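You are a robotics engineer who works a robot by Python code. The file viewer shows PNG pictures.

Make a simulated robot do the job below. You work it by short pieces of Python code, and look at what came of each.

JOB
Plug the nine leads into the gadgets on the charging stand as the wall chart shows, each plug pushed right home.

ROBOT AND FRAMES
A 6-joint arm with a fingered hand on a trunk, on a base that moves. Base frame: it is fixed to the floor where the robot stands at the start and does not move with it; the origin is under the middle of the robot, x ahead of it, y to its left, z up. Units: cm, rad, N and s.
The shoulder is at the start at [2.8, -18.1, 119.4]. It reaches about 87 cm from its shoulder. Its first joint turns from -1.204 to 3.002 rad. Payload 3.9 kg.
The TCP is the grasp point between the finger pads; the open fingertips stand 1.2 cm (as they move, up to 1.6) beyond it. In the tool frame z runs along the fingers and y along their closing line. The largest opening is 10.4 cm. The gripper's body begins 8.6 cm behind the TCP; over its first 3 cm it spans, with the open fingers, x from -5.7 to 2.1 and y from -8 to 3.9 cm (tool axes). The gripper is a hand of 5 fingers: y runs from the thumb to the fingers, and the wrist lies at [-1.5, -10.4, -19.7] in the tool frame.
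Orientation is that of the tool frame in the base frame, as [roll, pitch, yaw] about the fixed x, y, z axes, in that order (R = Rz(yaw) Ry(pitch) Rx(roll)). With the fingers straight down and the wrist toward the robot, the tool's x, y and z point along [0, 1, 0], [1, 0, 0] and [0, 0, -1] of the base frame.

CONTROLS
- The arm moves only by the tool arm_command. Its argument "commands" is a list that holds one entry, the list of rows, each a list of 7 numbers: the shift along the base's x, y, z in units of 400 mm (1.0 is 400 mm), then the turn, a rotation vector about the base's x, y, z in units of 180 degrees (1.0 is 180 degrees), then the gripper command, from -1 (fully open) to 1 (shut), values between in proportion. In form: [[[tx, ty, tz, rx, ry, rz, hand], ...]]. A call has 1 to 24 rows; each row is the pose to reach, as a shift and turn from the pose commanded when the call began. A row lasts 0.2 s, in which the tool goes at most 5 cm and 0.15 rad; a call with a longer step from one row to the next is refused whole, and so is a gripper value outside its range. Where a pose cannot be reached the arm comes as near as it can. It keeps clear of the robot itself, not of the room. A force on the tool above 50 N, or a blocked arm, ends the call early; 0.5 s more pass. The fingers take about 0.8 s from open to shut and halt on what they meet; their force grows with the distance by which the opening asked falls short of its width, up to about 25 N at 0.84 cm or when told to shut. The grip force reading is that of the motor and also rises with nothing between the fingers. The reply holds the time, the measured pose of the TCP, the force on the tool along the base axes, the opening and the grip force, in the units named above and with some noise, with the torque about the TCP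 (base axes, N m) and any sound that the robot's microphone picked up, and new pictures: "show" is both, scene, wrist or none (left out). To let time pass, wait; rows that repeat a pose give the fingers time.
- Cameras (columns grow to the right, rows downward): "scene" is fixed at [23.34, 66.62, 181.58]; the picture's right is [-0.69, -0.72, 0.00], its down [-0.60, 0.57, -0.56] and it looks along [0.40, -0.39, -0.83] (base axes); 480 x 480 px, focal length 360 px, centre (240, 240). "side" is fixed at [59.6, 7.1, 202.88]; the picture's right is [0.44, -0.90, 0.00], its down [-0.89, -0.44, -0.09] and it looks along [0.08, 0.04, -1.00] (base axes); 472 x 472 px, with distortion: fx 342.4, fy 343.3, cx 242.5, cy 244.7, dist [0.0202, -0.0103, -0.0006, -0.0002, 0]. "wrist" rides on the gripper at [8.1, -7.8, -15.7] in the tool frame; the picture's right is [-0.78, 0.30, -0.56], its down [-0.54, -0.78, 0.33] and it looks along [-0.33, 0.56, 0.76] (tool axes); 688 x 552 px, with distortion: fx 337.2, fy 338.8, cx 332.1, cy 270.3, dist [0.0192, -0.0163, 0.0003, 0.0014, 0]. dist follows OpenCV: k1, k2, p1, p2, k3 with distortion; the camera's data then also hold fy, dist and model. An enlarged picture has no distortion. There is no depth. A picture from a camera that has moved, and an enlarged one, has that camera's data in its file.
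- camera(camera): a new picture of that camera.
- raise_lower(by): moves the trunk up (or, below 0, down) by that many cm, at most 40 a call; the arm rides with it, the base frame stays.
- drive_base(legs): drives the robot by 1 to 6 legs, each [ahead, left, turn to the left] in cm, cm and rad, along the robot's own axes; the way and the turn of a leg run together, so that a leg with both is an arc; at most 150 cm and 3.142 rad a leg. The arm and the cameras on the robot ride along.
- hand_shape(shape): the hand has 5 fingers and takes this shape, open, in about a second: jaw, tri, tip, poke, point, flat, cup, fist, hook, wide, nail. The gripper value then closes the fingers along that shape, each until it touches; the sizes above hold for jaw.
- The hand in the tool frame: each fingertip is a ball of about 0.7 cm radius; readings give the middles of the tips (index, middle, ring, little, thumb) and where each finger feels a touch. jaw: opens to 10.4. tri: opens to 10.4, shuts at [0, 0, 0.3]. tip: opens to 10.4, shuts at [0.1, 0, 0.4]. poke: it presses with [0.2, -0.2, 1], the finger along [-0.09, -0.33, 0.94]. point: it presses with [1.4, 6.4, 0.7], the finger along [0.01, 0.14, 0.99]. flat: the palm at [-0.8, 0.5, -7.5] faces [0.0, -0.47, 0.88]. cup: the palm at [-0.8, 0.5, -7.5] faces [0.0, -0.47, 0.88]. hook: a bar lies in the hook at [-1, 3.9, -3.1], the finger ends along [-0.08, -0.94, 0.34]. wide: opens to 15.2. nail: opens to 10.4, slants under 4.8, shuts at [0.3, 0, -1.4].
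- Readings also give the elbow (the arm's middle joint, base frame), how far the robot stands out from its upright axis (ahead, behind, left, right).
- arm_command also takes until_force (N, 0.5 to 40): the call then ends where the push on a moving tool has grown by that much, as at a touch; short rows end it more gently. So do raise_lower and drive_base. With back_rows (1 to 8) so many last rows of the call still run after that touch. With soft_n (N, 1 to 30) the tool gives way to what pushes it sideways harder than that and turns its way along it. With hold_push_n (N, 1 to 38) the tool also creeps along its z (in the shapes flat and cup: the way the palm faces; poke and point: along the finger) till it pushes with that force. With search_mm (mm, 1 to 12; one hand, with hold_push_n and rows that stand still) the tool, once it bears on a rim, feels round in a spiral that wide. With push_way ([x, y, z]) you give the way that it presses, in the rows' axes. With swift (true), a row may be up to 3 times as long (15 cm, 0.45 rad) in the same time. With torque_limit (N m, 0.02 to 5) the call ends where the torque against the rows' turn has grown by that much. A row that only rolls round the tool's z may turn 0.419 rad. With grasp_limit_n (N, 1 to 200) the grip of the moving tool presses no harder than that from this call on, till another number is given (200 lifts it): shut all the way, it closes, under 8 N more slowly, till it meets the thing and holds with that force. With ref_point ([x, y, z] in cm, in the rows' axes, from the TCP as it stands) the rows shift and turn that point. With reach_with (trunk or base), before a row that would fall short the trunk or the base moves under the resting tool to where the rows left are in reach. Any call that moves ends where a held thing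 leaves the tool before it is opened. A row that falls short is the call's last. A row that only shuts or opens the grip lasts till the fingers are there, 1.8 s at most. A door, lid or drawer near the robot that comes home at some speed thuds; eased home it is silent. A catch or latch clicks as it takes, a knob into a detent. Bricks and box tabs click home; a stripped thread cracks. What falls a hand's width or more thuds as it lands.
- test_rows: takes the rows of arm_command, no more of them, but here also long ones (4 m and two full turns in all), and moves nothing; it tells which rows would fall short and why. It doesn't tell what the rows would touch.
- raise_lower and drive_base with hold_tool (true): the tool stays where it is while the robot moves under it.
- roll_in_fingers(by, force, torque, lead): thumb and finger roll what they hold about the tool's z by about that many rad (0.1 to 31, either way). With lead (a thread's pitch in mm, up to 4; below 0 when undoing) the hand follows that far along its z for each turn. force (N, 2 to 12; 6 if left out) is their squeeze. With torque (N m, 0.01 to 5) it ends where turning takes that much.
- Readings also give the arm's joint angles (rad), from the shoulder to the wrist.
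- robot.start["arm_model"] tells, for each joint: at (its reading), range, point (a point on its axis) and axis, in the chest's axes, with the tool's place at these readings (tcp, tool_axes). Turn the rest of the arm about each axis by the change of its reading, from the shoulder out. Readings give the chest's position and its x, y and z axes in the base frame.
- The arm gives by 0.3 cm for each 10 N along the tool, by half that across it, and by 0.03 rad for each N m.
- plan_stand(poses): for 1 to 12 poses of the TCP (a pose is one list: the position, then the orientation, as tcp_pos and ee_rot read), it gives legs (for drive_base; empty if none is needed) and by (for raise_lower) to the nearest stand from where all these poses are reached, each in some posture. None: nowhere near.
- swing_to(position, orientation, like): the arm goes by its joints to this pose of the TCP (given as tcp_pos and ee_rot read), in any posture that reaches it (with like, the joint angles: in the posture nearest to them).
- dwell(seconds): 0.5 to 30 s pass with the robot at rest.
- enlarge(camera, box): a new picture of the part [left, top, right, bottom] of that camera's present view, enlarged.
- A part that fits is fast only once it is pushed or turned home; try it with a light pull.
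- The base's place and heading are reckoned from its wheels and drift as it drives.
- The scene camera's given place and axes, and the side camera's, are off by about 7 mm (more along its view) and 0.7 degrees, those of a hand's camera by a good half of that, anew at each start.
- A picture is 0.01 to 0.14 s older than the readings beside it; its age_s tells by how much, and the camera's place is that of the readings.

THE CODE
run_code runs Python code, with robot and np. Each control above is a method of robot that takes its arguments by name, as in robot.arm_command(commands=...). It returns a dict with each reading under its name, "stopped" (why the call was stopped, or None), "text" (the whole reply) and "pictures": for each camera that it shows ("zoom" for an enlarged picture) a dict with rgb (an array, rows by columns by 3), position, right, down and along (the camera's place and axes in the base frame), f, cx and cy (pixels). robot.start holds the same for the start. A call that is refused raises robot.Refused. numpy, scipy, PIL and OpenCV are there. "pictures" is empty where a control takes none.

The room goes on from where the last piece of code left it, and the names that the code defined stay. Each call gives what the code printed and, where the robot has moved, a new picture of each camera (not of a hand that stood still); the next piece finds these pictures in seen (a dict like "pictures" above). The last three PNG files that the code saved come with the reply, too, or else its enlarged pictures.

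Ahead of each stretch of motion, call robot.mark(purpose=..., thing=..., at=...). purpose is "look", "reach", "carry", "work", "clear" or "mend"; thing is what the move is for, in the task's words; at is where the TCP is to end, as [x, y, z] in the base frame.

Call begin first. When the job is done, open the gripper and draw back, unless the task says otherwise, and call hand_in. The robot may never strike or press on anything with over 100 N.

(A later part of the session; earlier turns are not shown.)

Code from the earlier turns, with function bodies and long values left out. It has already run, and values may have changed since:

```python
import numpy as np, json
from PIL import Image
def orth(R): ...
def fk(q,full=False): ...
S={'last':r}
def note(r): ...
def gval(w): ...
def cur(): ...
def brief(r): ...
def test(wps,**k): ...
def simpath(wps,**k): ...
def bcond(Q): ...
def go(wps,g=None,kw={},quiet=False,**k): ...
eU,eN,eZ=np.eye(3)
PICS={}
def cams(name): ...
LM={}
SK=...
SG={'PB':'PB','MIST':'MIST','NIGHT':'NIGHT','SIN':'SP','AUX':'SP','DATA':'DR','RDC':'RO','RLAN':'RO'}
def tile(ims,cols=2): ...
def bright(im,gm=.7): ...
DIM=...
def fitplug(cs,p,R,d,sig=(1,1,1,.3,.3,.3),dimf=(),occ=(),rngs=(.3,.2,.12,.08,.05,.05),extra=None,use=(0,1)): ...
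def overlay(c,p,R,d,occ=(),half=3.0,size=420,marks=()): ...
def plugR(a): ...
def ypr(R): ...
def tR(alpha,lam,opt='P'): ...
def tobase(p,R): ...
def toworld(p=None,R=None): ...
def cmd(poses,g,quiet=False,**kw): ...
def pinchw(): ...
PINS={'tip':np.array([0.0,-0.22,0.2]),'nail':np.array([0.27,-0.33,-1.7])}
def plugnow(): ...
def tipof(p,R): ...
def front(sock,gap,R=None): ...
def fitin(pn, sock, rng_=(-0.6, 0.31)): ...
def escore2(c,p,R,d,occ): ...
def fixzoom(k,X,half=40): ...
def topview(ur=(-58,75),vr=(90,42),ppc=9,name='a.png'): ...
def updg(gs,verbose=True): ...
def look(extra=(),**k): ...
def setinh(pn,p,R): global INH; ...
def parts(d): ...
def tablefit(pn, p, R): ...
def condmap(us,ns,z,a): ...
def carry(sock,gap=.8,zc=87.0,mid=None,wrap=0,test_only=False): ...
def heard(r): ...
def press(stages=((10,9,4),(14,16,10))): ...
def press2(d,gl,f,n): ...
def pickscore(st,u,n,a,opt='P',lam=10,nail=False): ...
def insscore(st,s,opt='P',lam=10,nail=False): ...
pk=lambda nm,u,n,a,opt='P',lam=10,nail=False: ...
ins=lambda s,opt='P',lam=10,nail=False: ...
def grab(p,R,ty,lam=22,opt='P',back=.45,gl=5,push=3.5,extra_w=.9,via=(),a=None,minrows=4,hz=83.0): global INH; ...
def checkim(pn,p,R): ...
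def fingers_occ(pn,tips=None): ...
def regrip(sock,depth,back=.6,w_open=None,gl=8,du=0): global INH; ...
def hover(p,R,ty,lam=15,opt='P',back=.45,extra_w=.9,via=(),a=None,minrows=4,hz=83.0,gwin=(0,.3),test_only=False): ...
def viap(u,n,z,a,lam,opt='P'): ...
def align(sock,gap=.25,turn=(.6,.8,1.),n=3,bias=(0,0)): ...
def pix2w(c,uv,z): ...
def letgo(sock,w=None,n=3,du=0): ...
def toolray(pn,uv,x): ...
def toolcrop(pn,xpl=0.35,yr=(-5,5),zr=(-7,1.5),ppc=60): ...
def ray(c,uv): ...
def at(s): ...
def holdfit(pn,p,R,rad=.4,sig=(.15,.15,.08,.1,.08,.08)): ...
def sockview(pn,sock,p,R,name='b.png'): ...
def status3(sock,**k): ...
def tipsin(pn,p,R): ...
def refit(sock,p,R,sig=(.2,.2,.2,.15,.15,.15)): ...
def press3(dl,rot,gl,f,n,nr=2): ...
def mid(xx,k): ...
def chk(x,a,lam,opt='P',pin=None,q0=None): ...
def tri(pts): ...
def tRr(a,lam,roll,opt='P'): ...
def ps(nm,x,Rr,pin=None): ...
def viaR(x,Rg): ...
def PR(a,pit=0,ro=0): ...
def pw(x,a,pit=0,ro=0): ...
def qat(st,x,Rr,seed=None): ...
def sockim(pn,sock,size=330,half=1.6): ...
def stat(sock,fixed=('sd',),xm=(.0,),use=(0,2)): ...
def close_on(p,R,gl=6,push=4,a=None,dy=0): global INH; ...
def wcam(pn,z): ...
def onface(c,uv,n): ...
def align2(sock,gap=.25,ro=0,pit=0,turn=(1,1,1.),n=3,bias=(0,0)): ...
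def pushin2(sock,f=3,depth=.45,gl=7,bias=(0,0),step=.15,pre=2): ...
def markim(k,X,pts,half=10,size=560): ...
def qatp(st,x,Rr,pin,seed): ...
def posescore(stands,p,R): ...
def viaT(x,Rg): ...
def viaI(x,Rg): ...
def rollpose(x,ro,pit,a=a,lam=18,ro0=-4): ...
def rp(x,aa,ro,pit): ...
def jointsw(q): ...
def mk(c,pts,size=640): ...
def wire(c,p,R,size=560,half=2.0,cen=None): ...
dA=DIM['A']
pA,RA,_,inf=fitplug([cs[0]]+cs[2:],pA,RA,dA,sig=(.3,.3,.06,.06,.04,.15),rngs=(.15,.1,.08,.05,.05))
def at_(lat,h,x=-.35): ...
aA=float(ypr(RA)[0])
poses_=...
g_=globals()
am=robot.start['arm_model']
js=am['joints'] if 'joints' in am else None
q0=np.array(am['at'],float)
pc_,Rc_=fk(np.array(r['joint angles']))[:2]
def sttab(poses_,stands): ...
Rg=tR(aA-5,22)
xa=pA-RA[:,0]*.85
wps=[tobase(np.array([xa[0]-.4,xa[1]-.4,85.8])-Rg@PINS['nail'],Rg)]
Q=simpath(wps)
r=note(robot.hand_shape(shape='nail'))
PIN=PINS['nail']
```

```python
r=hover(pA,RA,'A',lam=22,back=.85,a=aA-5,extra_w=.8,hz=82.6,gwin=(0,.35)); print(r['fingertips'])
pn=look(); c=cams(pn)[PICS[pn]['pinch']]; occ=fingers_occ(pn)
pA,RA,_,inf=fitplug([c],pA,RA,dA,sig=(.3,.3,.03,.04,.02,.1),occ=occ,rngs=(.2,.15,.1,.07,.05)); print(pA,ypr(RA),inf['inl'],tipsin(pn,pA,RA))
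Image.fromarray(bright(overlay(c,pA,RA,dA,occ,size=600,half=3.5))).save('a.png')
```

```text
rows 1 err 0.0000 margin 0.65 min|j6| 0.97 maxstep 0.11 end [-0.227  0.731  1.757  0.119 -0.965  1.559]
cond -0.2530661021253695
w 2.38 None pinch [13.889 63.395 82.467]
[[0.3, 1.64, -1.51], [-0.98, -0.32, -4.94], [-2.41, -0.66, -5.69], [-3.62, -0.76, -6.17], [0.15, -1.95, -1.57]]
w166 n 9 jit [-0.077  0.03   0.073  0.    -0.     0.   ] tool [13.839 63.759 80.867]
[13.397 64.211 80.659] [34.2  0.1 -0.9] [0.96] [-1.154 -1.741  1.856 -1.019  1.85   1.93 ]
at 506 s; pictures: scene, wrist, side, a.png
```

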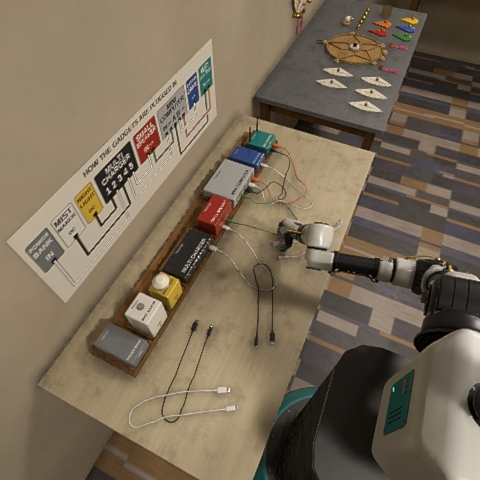

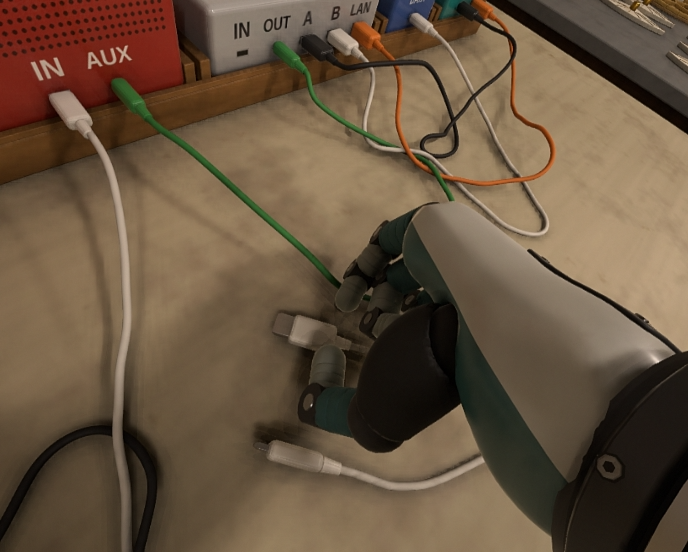

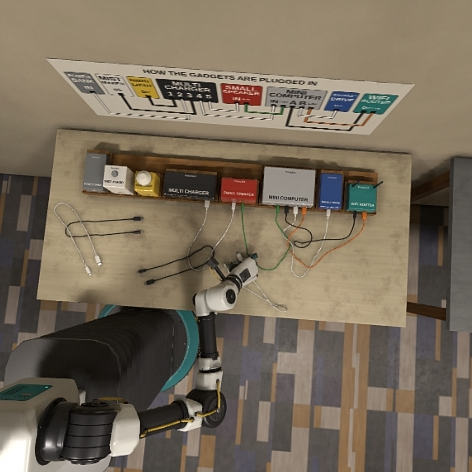

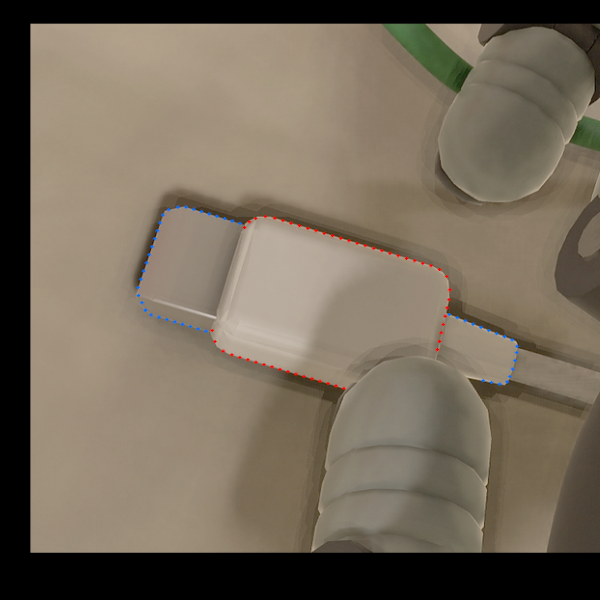

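```python
S['gr']['back']=.68
r=close_on(pA,RA,gl=7,push=4)
pn=look(); p,R,ov=tablefit(pn,pA,RA); Image.fromarray(bright(ov)).save('a.png')
```

```text
t 507.6 tcp [13.448 63.54  79.42 ] F [-0.073 -0.186  2.2  ] w 2.38 gf 0.0 q [-0.202  0.672  1.719  0.075 -0.944  1.529] stop stopped in row 7: the force on the tool changed by as much as was asked; the commanded pose now lies on the row's line, as far along as the tool got
    ['touch: [-, -, -, -, [-0.18, -2.15, -0.67]]', "joints allow a turn about the tool's z of: [2.269, -0.873]", "stopped in row 7: the force on the tool changed by as much as was asked; the commanded pose now lies on the row's line, as far along as the tool got"]
pinch at [13.581 63.821 81.076]
t 509.7 tcp [13.478 63.507 79.43 ] F [0.72 0.47 3.5 ] w 1.15 gf 7.3 q [-0.202  0.672  1.714  0.072 -0.937  1.529] stop None
    ['mean force: [0.2, -0.11, 3.15]', 'touch: [[0.06, 0.67, -0.95], -, -, -, [0.21, -0.89, -1.29]]', "joints allow a turn about the tool's z of: [2.269, -0.873]"]
[[0.32, 1.23, -1.32], [-0.87, -0.39, -5.42], [-2.55, -0.66, -6.17], [-3.59, -0.71, -6.76], [0.29, -1.48, -1.47]]
w167 n 5 jit [-0.048  0.067 -0.019  0.     0.     0.001] tool [13.781 63.988 79.332]
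plug [13.424 64.296 80.692] [33.6 -0.   0.6] [0.93] inhand [ 0.926 -0.15  -1.093] tips in plug frame [-0.854 -1.311  0.173 -0.748  1.4    0.257]
at 510 s; pictures: scene, wrist, side, a.png
```

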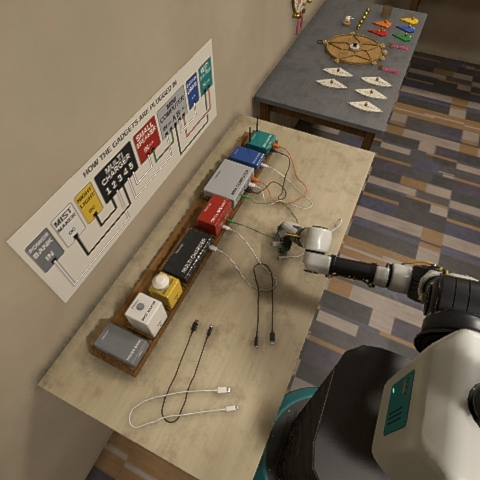

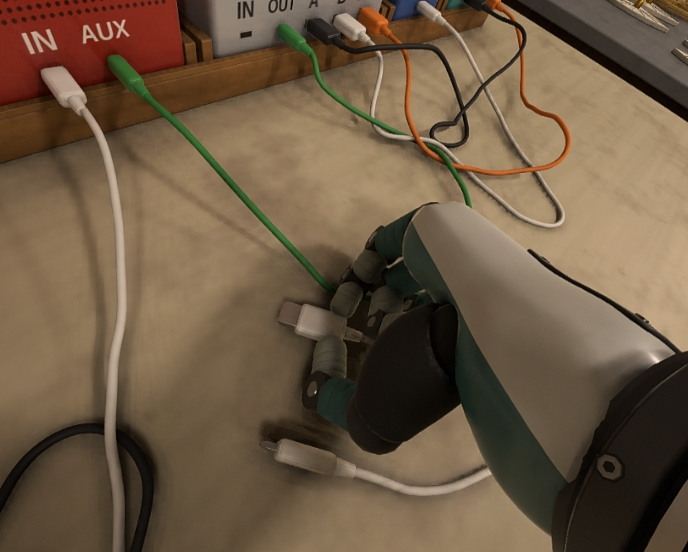

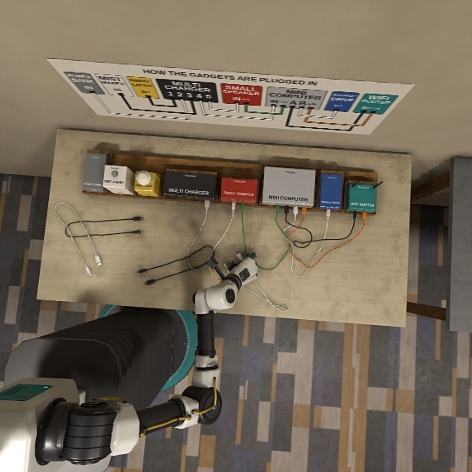

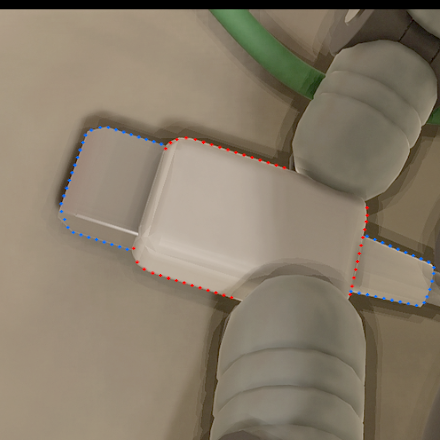

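```python
p,R=plugnow(); pe=front('C4',.9); print(p,pe)
def chk(wps,**k):
    Q=simpath(wps,**k); print('cond',np.round(bcond(Q),2),'q2min %.2f'%Q[:,1].min(),'body %.2f'%(Q[:,1]+.10+.4*np.clip(Q[:,0]-.25,-.4,.35)).min()); print(test(wps,**k)[:260]); return Q
wA=[pw(p+[-.15,-.1,1.6],33.6),pw([11,61,84.5],36,0,-6),pw([6,56,84.5],42,0,-14),pw([0,54,84.5],42,0,-12)]
Q=chk(wA,vmax=3)
wB=wA+[pw([-4,57.5,85],32,0,-4),pw([-5,65,86],22),pw([-4,73,86.8],12),pw(pe+[0,-1.5,.6],0),pw(pe,0)]
Q=chk(wB,vmax=3)
```

```text
[13.424 64.296 80.692] [-2.5  79.9  84.25]
rows 7 err 0.0000 margin 0.36 min|j6| 0.84 maxstep 0.18 end [-0.588  0.354  2.149 -0.497 -0.88   1.544]
cond [-0.37 -0.34 -0.27 -0.23 -0.22 -0.23 -0.25 -0.27] q2min 0.35 body 0.29
every row is in reach
fingertips at the last pose, as now bent (base frame): [[50.4, 18.2, 84.7], [47.1, 17.1, 87.5], [46.0, 15.8, 87.5], [45.3, 14.7, 87.6], [48.1, 19.6, 84.2]]
rows 16 err 0.0001 margin 0.34 min|j6| 0.84 maxstep 0.21 end [ 0.529 -0.033  1.111 -0.744 -1.374  1.873]
cond [-0.37 -0.34 -0.27 -0.24 -0.22 -0.22 -0.25 -0.32 -0.35 -0.37 -0.39 -0.42 -0.44 -0.45 -0.44 -0.4  -0.37] q2min -0.06 body -0.09
would fall short: row 9, 10, 11, 12, 13, 14, 15, 16 (row 9: the arm would meet the robot's body; short by 2.4 cm and 0.07 rad; another posture of the arm reaches the last pose; with reach_with the robot looks for a place from which the rows are in reach)
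finge
at 510 s; pictures: scene, wrist, side
```

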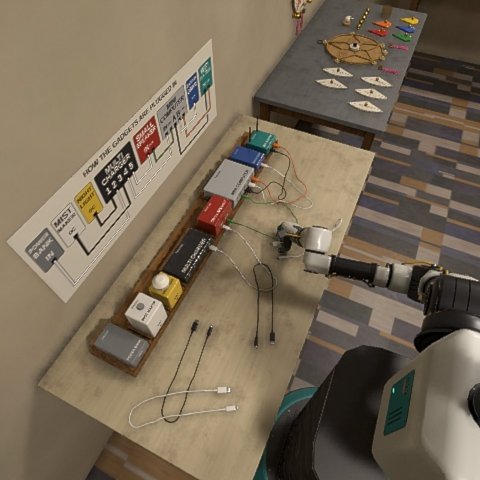

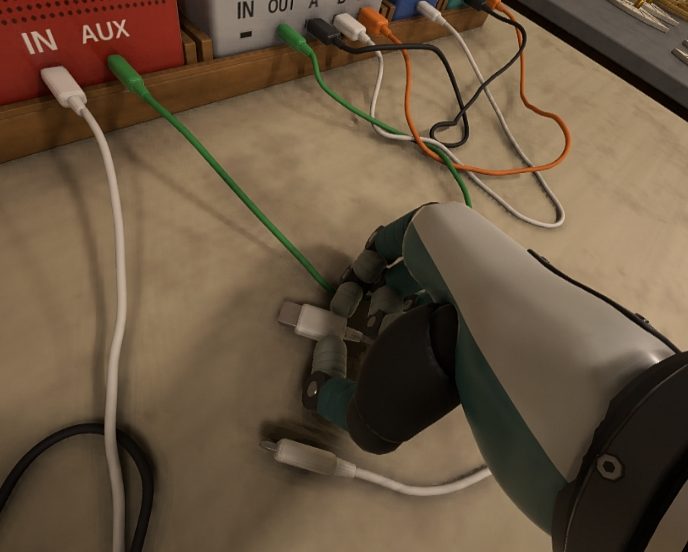

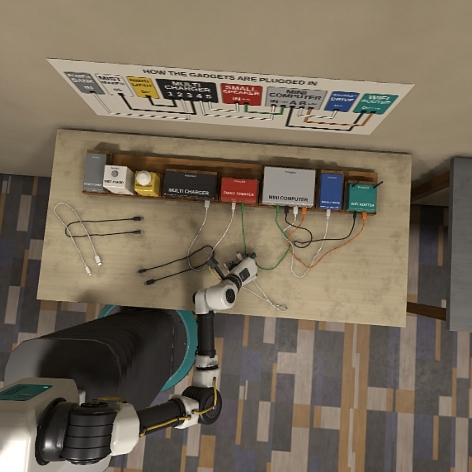

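```python
wA=[pw(p+[-.15,-.1,1.6],33.6),pw([11,61,84.5],36,0,-6),pw([6,56,84.5],44,0,-14),pw([0,54,84.5],48,0,-10)]
wB=[pw([-3,57.5,85],48,0,0),pw([-4,65,86],40,0,6),pw([-3.5,73,86.8],20,0,6),pw(pe+[0,-1.5,.6],3),pw(pe,0)]
Q=chk(wA+wB,vmax=3)
robot.mark(purpose='carry',thing='big plug of a white lead to charger socket 4',at=list(map(float,wB[-1][0])))
r=go(wA,1.0,vmax=3); print(r['fingertips'])
m,im=topview((-12,36),(72,44),20,'b.png')
```

```text
rows 17 err 0.0001 margin 0.31 min|j6| 0.79 maxstep 0.23 end [ 0.529 -0.033  1.111 -0.744 -1.374  1.873]
cond [-0.37 -0.34 -0.27 -0.24 -0.21 -0.2  -0.21 -0.24 -0.27 -0.3  -0.33 -0.37 -0.41 -0.44 -0.46 -0.44 -0.4  -0.37] q2min -0.03 body 0.14
every row is in reach
fingertips at the last pose, as now bent (base frame): [[72.5, 29.9, 84.2], [69.5, 30.7, 87.4], [67.8, 30.5, 87.5], [66.6, 30.1, 87.6], [71.7, 32.5, 84.2]]
t 511.7 tcp [ 0.324 53.269 83.05 ] F [-0.109 -0.279 -0.7  ] w 0.99 gf 3.1 q [-0.628  0.463  2.168 -0.386 -0.836  1.522] stop None
    ['touch: [[0.21, 0.71, -1.12], -, -, -, [0.34, -0.96, -1.38]]', "joints allow a turn about the tool's z of: [1.396, -0.524]"]
[[0.39, 1.2, -1.31], [-0.91, -0.43, -5.45], [-2.48, -0.53, -6.16], [-3.65, -0.7, -6.84], [0.29, -1.48, -1.47]]
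at 512 s; pictures: scene, wrist, side, b.png
```

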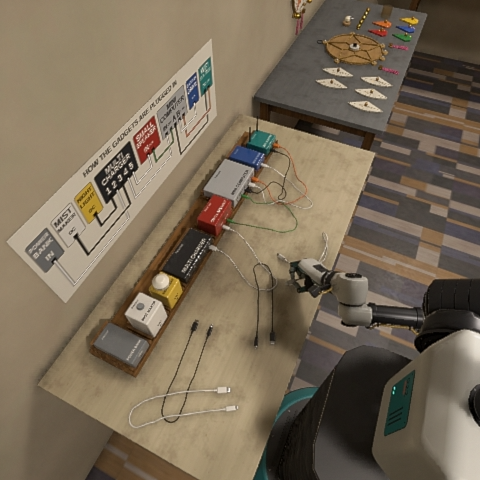

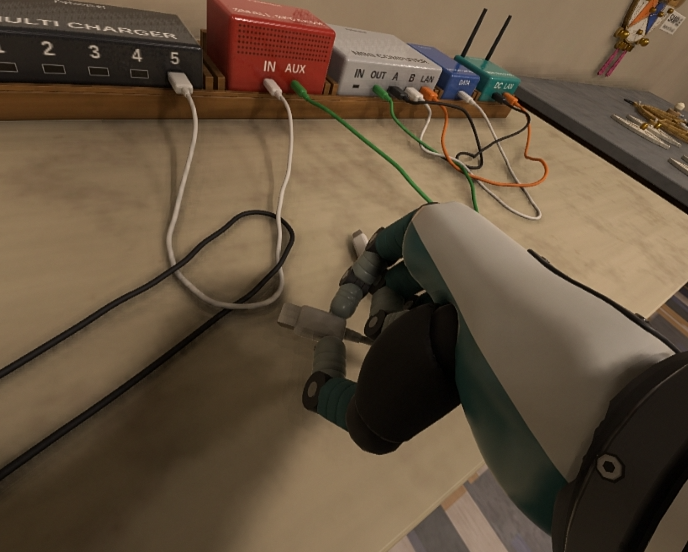

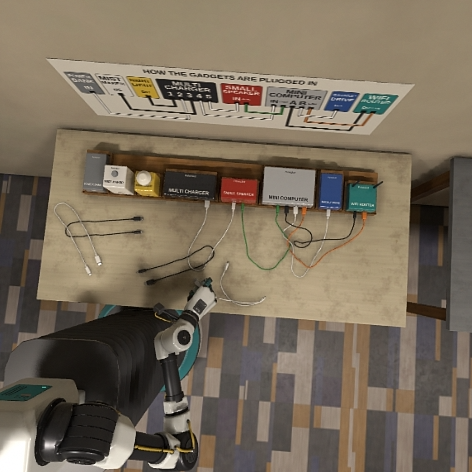

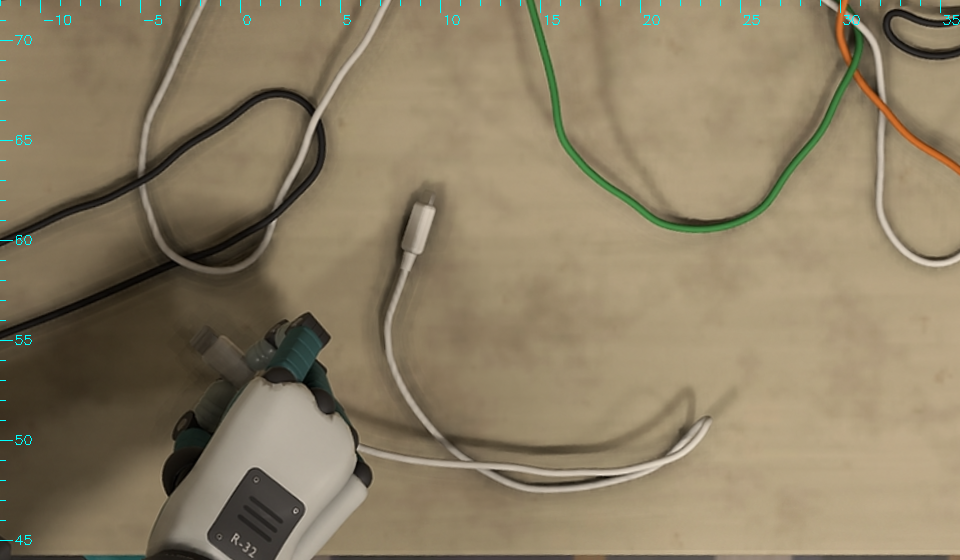

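```python
wB=[pw([1.5,59,87],48,0,-6),pw([4,66,88.5],45,0,0),pw([4,71.5,88.5],38,0,0)]
Q=chk(wB,vmax=3)
r=go(wB,1.0,vmax=3); print(r['fingertips'])
m,im=topview((-12,36),(82,44),20,'b.png')
```

```text
rows 7 err 0.0001 margin 0.34 min|j6| 0.83 maxstep 0.14 end [ 0.111  0.401  1.819 -0.026 -1.278  1.233]
cond [-0.23 -0.22 -0.22 -0.24 -0.26 -0.31 -0.37 -0.39] q2min 0.40 body 0.41
every row is in reach
fingertips at the last pose, as now bent (base frame): [[68.3, 21.0, 88.6], [65.4, 19.7, 92.0], [64.3, 18.3, 92.1], [63.4, 17.3, 92.2], [66.0, 22.5, 88.7]]
t 514.2 tcp [ 4.129 70.935 87.15 ] F [ 0.704  0.154 -0.7  ] w 0.98 gf 3.3 q [ 0.117  0.394  1.822 -0.03  -1.29   1.23 ] stop None
    ['touch: [[0.2, 0.75, -1.17], -, -, -, [0.32, -0.89, -1.4]]', "joints allow a turn about the tool's z of: [1.222, -3.142]"]
[[0.39, 1.2, -1.31], [-0.89, -0.39, -5.47], [-2.48, -0.53, -6.16], [-3.52, -0.67, -6.75], [0.29, -1.48, -1.47]]
at 514 s; pictures: scene, wrist, side, b.png
```

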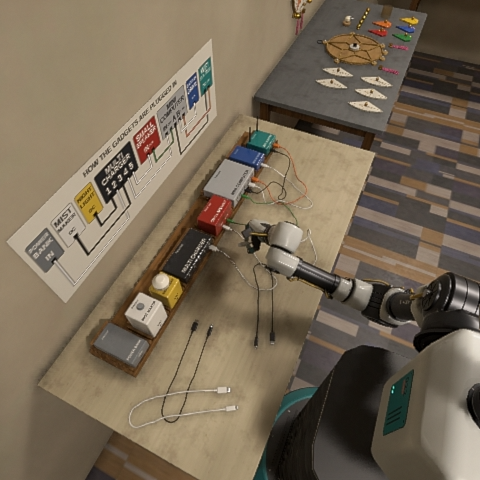

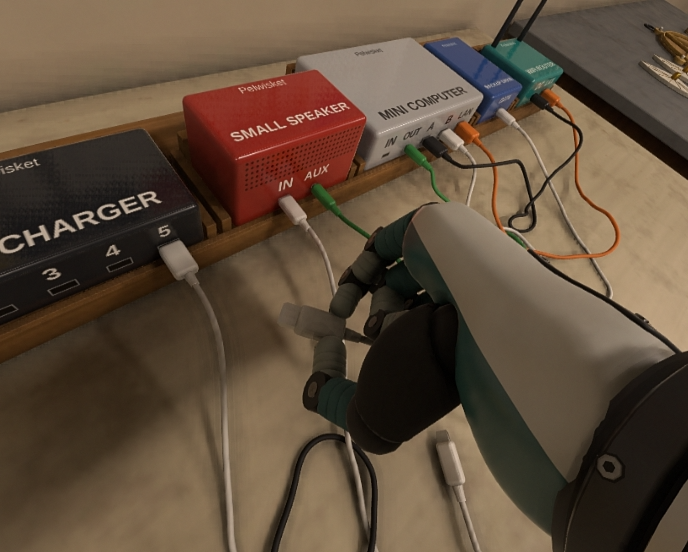

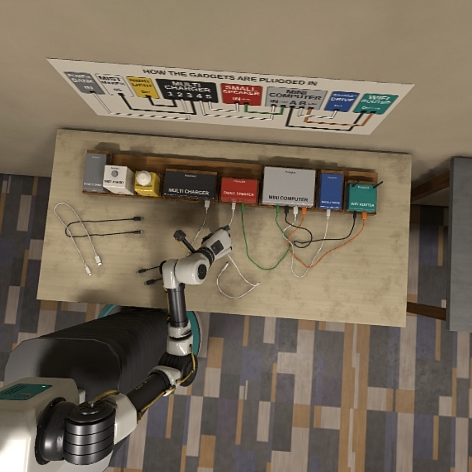

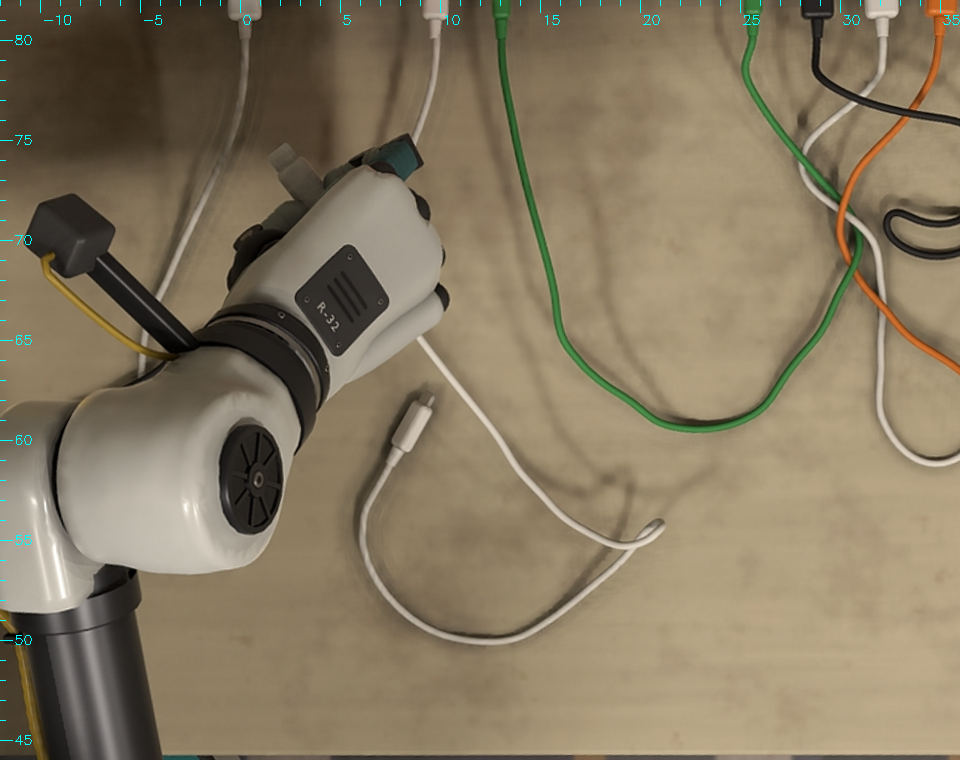

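```python
pe=front('C4',1.0)
wB=[pw([.5,75.5,87.8],22,0,0),pw(pe+[.1,-1.3,1.2],5),pw(pe+[0,0,.15],0)]
Q=chk(wB,vmax=3)
r=go(wB,1.0,vmax=3); print(r['fingertips'])
print(SG['C4'],SK['C4'])
pn,p,R=stat('C4',fixed=('sd',),xm=(.3,),use=(0,1))
m,im=topview((-12,36),(86,44),20,'b.png')
```

```text
rows 6 err 0.0001 margin 0.37 min|j6| 1.28 maxstep 0.19 end [ 0.517 -0.033  1.133 -0.742 -1.381  1.866]
cond [-0.39 -0.42 -0.44 -0.45 -0.44 -0.41 -0.38] q2min -0.03 body 0.16
every row is in reach
fingertips at the last pose, as now bent (base frame): [[72.3, 29.9, 84.6], [69.3, 30.7, 87.9], [67.5, 30.3, 88.0], [66.3, 30.1, 88.1], [71.4, 32.5, 84.7]]
t 515.8 tcp [-2.735 78.65  83.15 ] F [-0.252  1.279 -0.1  ] w 0.99 gf 3.8 q [ 0.51  -0.042  1.152 -0.756 -1.389  1.866] stop None
    ['touch: [[0.3, 0.74, -1.25], -, -, -, [0.33, -0.84, -1.43]]', "joints allow a turn about the tool's z of: [1.396, -4.538]"]
[[0.39, 1.2, -1.31], [-0.89, -0.39, -5.47], [-2.48, -0.53, -6.16], [-3.52, -0.67, -6.75], [0.29, -1.48, -1.47]]
CH A
plug [-2.622 79.669 84.371] [0.4 2.9 2.7] tip [-2.638 81.881 84.484] [0.9, 0.74] inhand [ 0.886 -0.184 -1.001]
tips [-0.782 -1.292  0.393 -0.716  1.393  0.323] tip-socket [-0.138 -1.133  0.234] centre-socket [-0.122  0.121]
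at 517 s; pictures: scene, wrist, side, a.png, b.png
```

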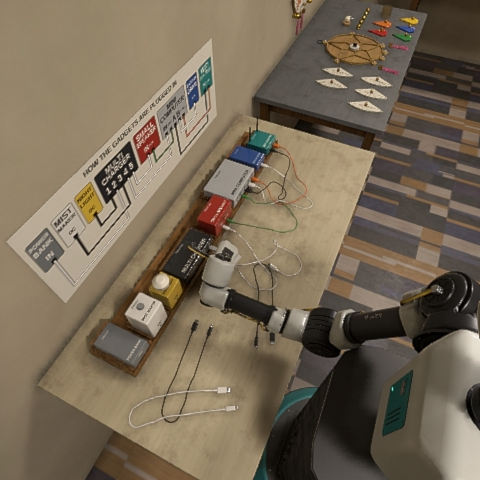

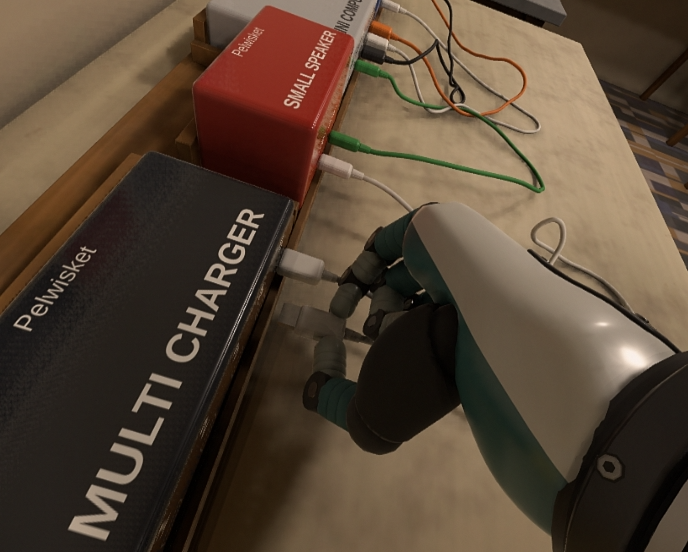

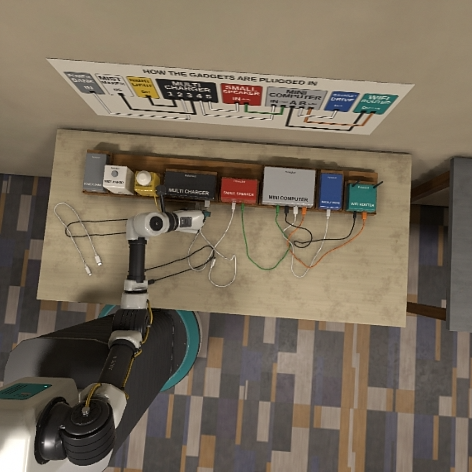

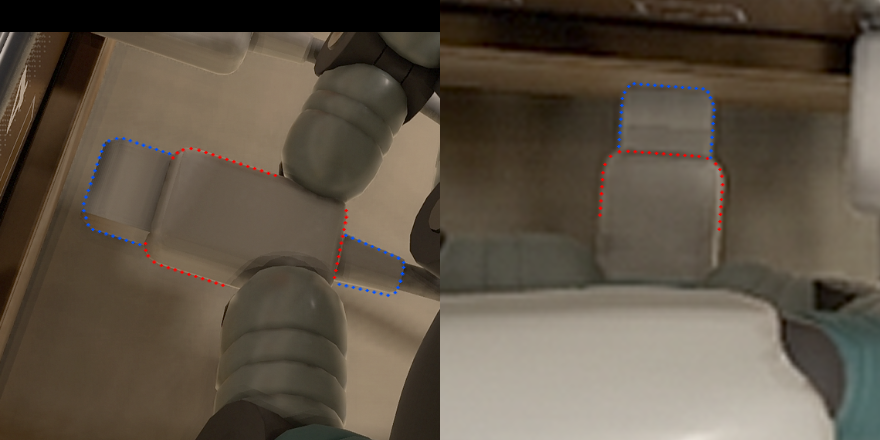

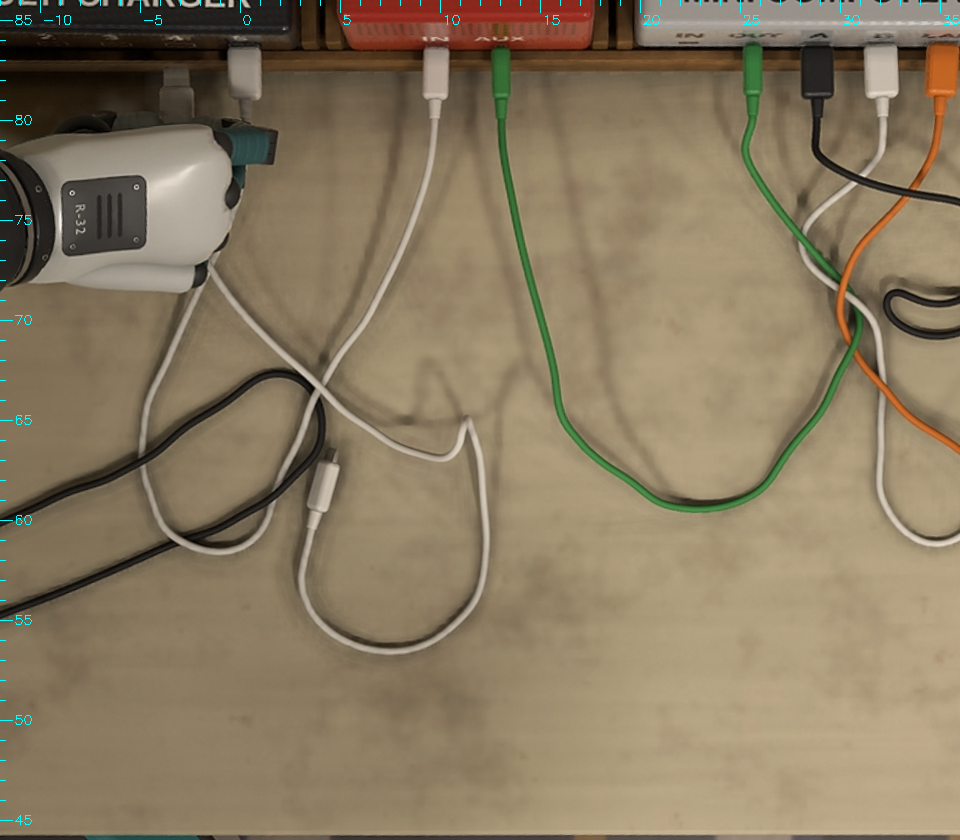

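```python
robot.mark(purpose='work',thing='big plug of a white lead into charger socket 4',at=list(map(float,pw(front('C4',-.93),0)[0])))
r=align2('C4',gap=.3,ro=0,pit=1.5)
pn,p,R=stat('C4',fixed=('sd',),xm=(.3,),use=(0,1))
```

```text
t 517.5 tcp [-2.585 79.418 83.16 ] F [-0.352 -0.077  0.5  ] w 0.99 gf 3.3 q [ 0.586 -0.045  1.025 -0.794 -1.422  1.852] stop None
    ['touch: [[0.26, 0.71, -1.18], -, -, -, [0.31, -0.81, -1.37]]', "joints allow a turn about the tool's z of: [1.047, -3.84]"]
plug [-2.404 80.475 84.362] [-0.1 -1.9  2. ] tip [-2.401 82.689 84.288] [0.9, 0.58] inhand [ 0.894 -0.179 -1.005]
tips [-0.787 -1.276  0.422 -0.724  1.406  0.274] tip-socket [ 0.099 -0.325  0.038] centre-socket [0.096 0.111]
at 517 s; pictures: scene, wrist, side, a.png
```

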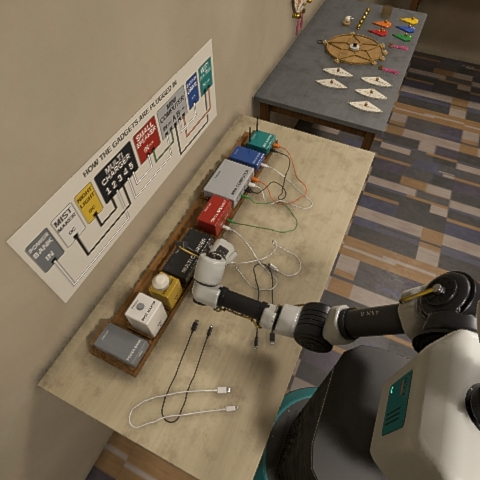

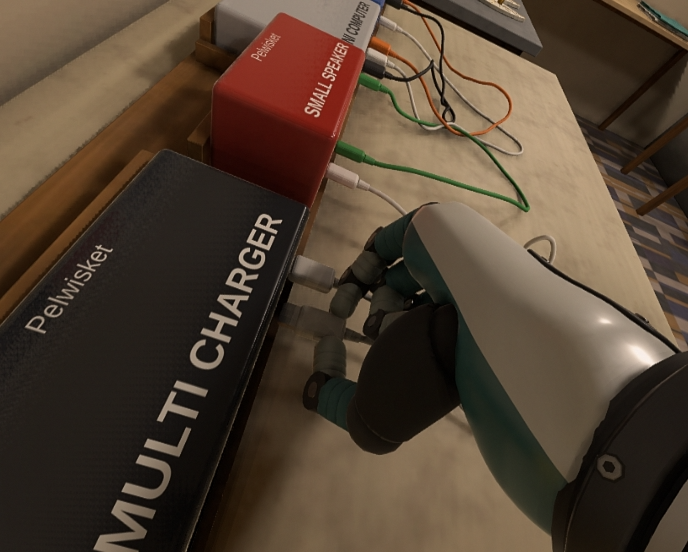

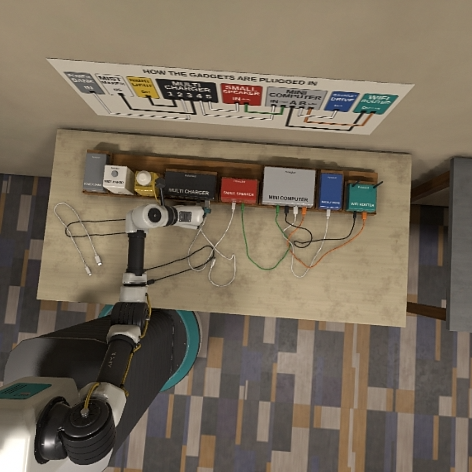

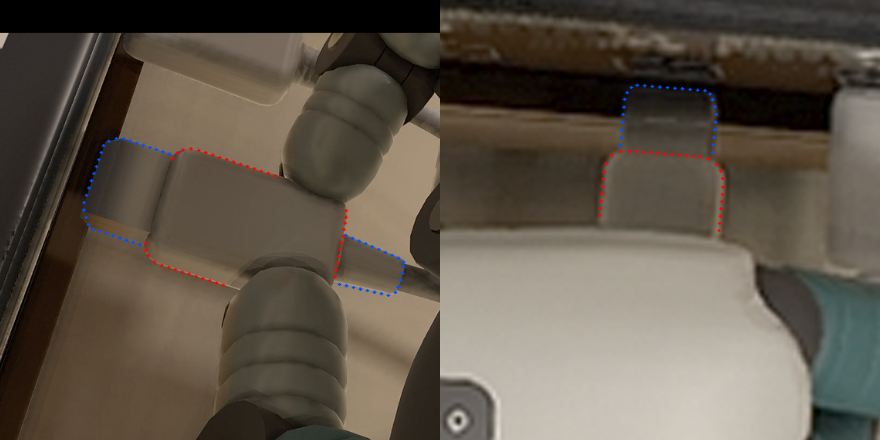

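```python
r=pushin2('C4',f=3.5,depth=.5,gl=8,bias=(-.02,0))
pn=look(verbose=False); p,R,ov=fitin(pn,'C4',(-.45,.31)); print(tipsin(pn,p,R))
z1=fixzoom('sd',LM['s_C4']['X']-eN*1.5)
Image.fromarray(tile([bright(ov),bright(overlay(z1,p,R,dA,size=480))],2)).save('a.png')
```

```text
t 519.4 tcp [-2.787 80.001 83.09 ] F [-0.137 -1.45   0.   ] w 1.0 gf 7.9 q [ 0.616 -0.045  0.976 -0.798 -1.408  1.868] stop None
    ['touch: [[0.16, 0.76, -1.23], -, -, -, [0.17, -0.91, -1.29]]', "joints allow a turn about the tool's z of: [0.873, -3.665]"]
tip-socket [-0.09   0.257 -0.023]
fit 2.62 [-2.42 81.01 84.36] [ 0.6 -3.4  3.6] tip-socket [ 0.057  0.207 -0.022] depth by centre 0.21 of 0.93 [0.91] inhand [ 0.811 -0.124 -1.012]
[-0.724 -1.207  0.454 -0.567  1.421  0.221]
at 519 s; pictures: scene, wrist, side, a.png
```

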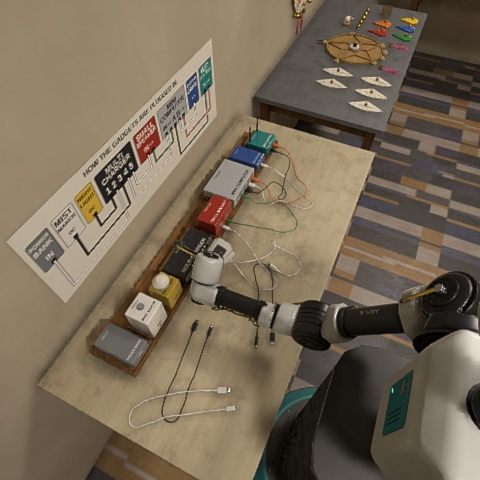

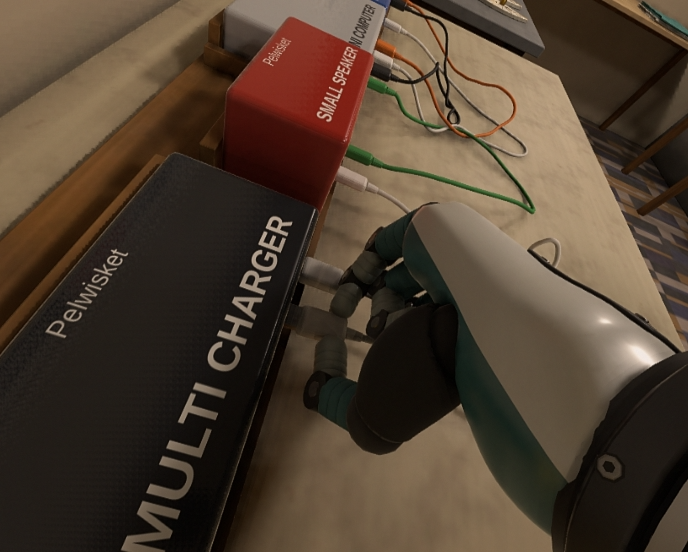

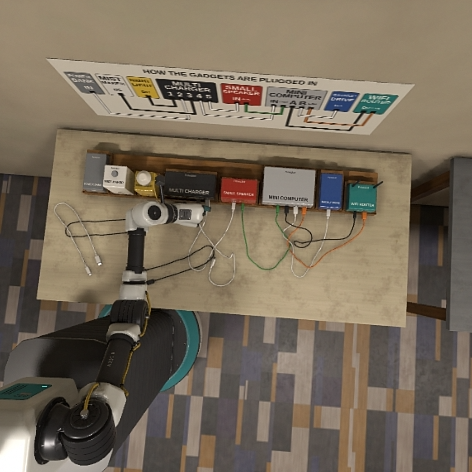

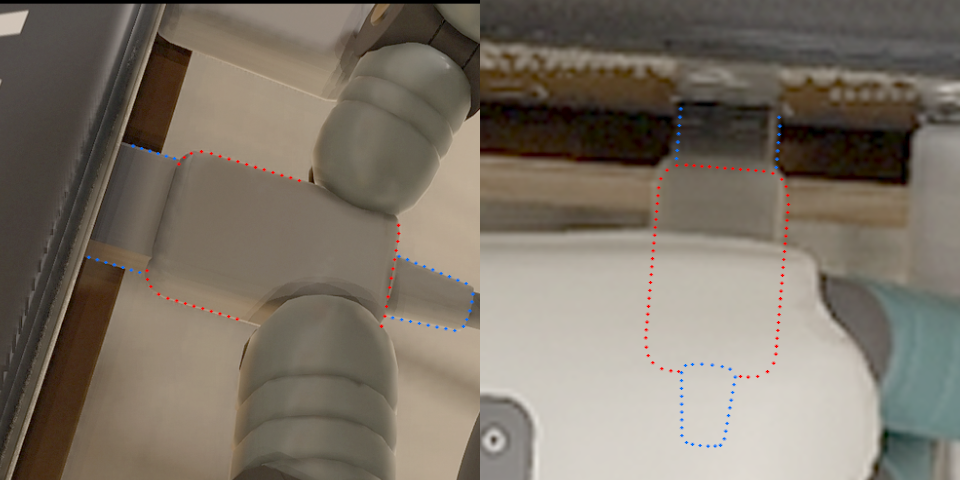

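```python
setinh(pn,p,R); pw_,Rw=toworld()
r=cmd([tobase(pw_+[0,y,-.02],Rw) for y in (.12,.24,.36,.48,.6)],1.0,until_force=5,grasp_limit_n=10); print(r['fingertips'][0],r['fingertips'][4])
pn=look(verbose=False); p,R,ov=fitin(pn,'C4',(-.45,.31)); print(tipsin(pn,p,R))
z1=fixzoom('sd',LM['s_C4']['X']-eN*1.5)
Image.fromarray(tile([bright(ov),bright(overlay(z1,p,R,dA,size=480))],2)).save('a.png')
```

```text
t 520.8 tcp [-2.622 80.259 83.19 ] F [-0.516 -2.697  1.   ] w 0.93 gf 10.1 q [ 0.621 -0.044  0.965 -0.796 -1.405  1.871] stop stopped in row 5: the force on the tool changed by as much as was asked; the commanded pose now lies on the row's line, as far along as the tool got
    ['touch: [[0.34, 0.77, -1.17], -, -, -, [0.26, -0.87, -1.37]]', "joints allow a turn about the tool's z of: [0.873, -3.665]", "stopped in row 5: the force on the tool changed by as much as was asked; the commanded pose now lies on the row's line, as far along as the tool got"]
[0.35, 1.2, -1.34] [0.16, -1.38, -1.55]
fit 2.67 [-2.363 81.203 84.363] [ 0.8 -3.8  4.7] tip-socket [ 0.107  0.399 -0.034] depth by centre 0.40 of 0.93 [0.93] inhand [ 0.798 -0.139 -1.025]
[-0.764 -1.207  0.479 -0.777  1.377  0.232]
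at 521 s; pictures: scene, wrist, side, a.png
```

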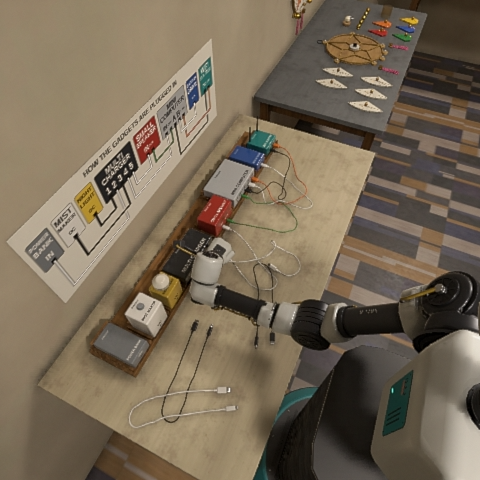

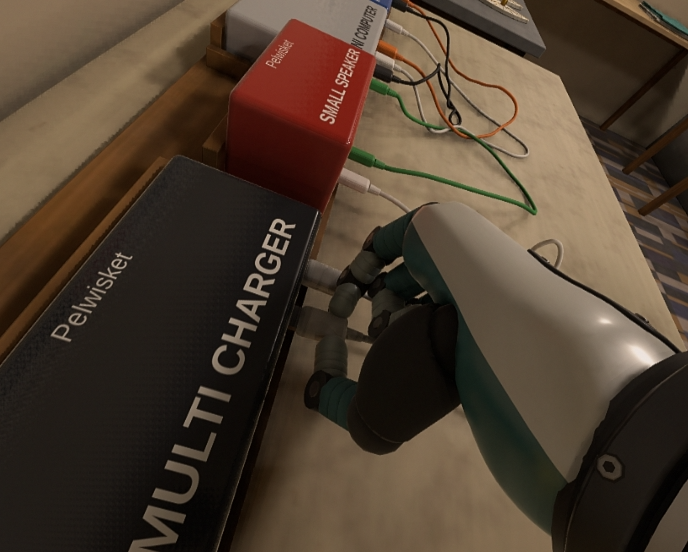

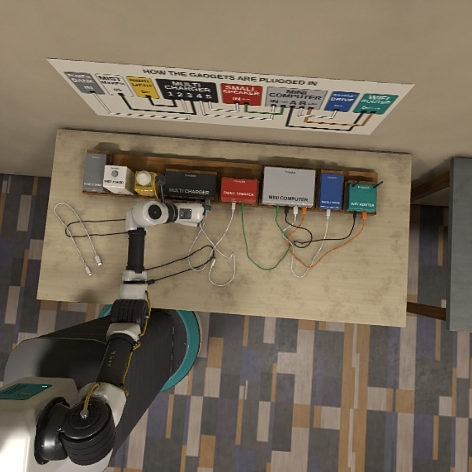

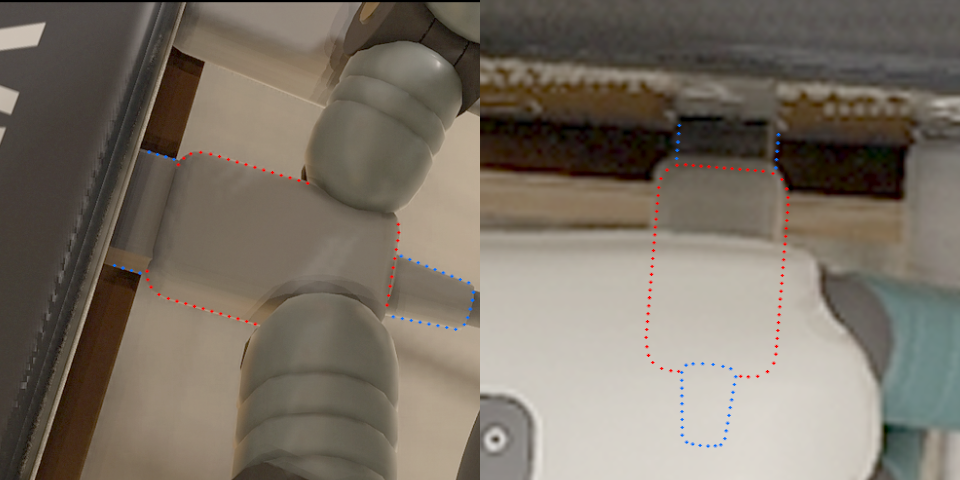

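```python
def regrip1(sock,p,back=.7,lam=30,w=None,al=0,up=3.2,wopen=None,opt='P'):
    # let go of a started plug, rise, change to the tip pinch and hover over it
    global PIN
    d_=DIM[SK[sock]]; X=LM['s_'+sock]['X']; w=w or d_['w']+.3
    letgo(sock,w=wopen or w)
    x0=pinchw(); _,Rw=toworld(); Rg=tR(al,lam,opt)
    go([viaR(x0+[0,-.15,1.3],Rw),viaR([X[0],x0[1]-1.2,x0[2]+up],Rg)],S['g'],minrows=3,quiet=True)
    note(robot.hand_shape(shape='tip')); S['g']=-1.; PIN=PINS['tip']
    r=go([viaR([X[0]-.05,p[1]-back-.1,X[2]+1.55],Rg)],gval(w),minrows=7,gwin=(0,.3),quiet=True); print('w',r['gripper_width'],pinchw())
    return r
r=regrip1('C4',p)
updg(['CH'],False); pn=look(verbose=False); c=cams(pn)[PICS[pn]['pinch']]; occ=fingers_occ(pn)
p,R,_,inf=fitplug([c],p,plugR(0),dA,sig=(.3,.1,.1,.04,.06,.05),occ=occ,rngs=(.2,.15,.1,.07,.05),use=(0,2)); print(p,ypr(R),inf['inl'],'depth',tipof(p,R)-LM['s_C4']['X'],tipsin(pn,p,R))
Image.fromarray(bright(overlay(c,p,R,dA,occ,size=600,half=3.5))).save('a.png')
```

```text
centre by [-0.048  0.     0.   ]
w 2.11 [-2.599 80.427 85.926]
[-2.247 81.273 84.391] [ 0.9  1.4 -0.2] [0.33] depth [0.168 0.34  0.195] [-0.691 -1.38   1.647 -0.704  2.011  1.649]
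at 528 s; pictures: scene, wrist, side, a.png
```

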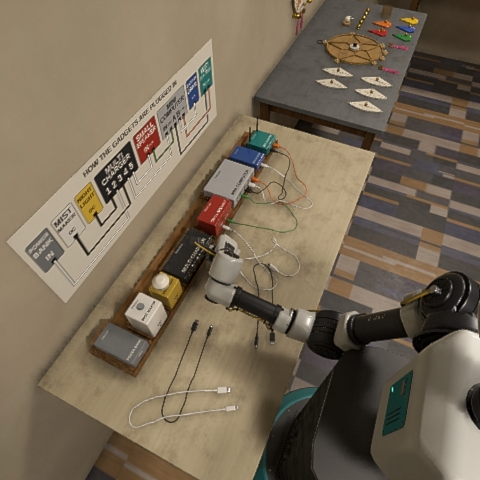

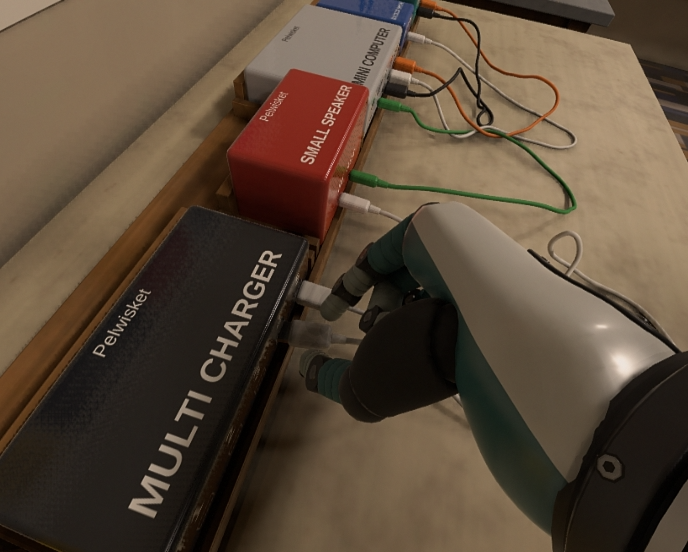

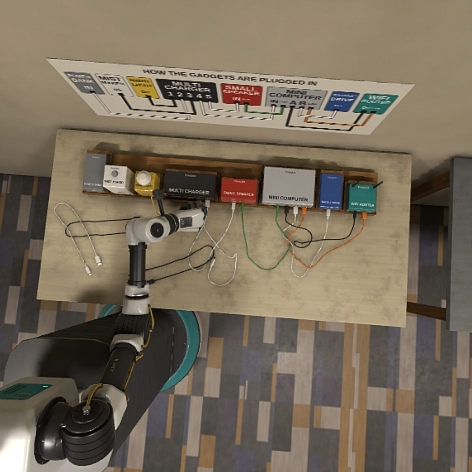

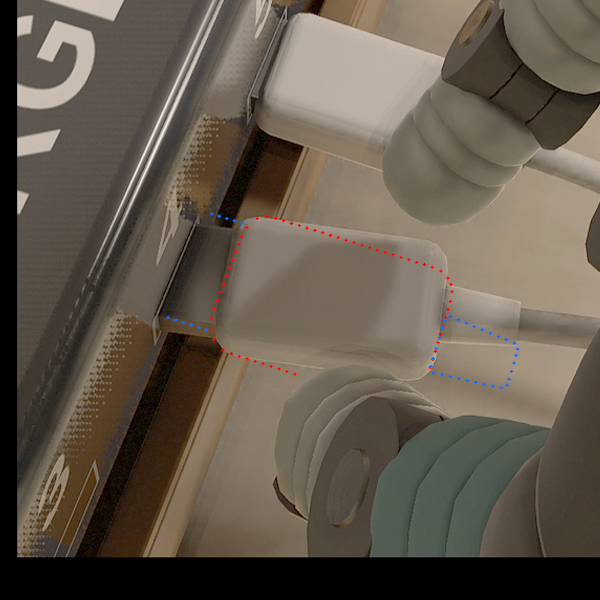

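```python
X=LM['s_C4']['X']; print(X)
z1=fixzoom('sd',X-eN*1.5); z1['xmin']=.3
res_=[]
for al in (4,8,12):
  for pit in (-6,0,6):
    R0=PR(al,pit,0); p0_=X+eN*.4-R0[:,0]*2.215
    p1,R1,_,inf=fitplug([c,z1],p0_,R0,dA,sig=(.3,.1,.1,.04,.06,.05),occ=occ,rngs=(.2,.15,.1,.07,.05),use=(0,2)); res_.append((escore2(c,p1,R1,dA,occ),p1,R1,inf['inl']))
res_.sort(key=lambda t:-t[0])
for e_,p1,R1,inl in res_[:4]: print(round(e_,2),p1,ypr(R1),inl,tipof(p1,R1)-X)
_,p,R,_=res_[0]; print(tipsin(pn,p,R))
Image.fromarray(tile([bright(overlay(c,p,R,dA,occ,size=560,half=3.5)),bright(overlay(z1,p,R,dA,size=560,half=3.5))],2)).save('a.png')
```

```text
[-2.451 83.147 84.25 ]
3.33 [-2.099 81.317 84.382] [ 8.8 -3.9  0.3] [0.83, 0.93] [ 0.012  0.354 -0.021]
3.32 [-2.094 81.318 84.369] [ 9.2 -3.3  0.1] [0.83, 0.91] [ 0.005  0.355 -0.008]
3.31 [-2.11  81.314 84.405] [ 8.  -5.6  0.3] [0.81, 0.93] [ 0.032  0.35  -0.063]
3.27 [-2.083 81.321 84.344] [ 9.7 -2.1  0.4] [0.83, 0.84] [-0.004  0.356  0.014]
[-1.044 -1.101  1.582 -0.592  2.26   1.585]
at 528 s; pictures: a.png
```

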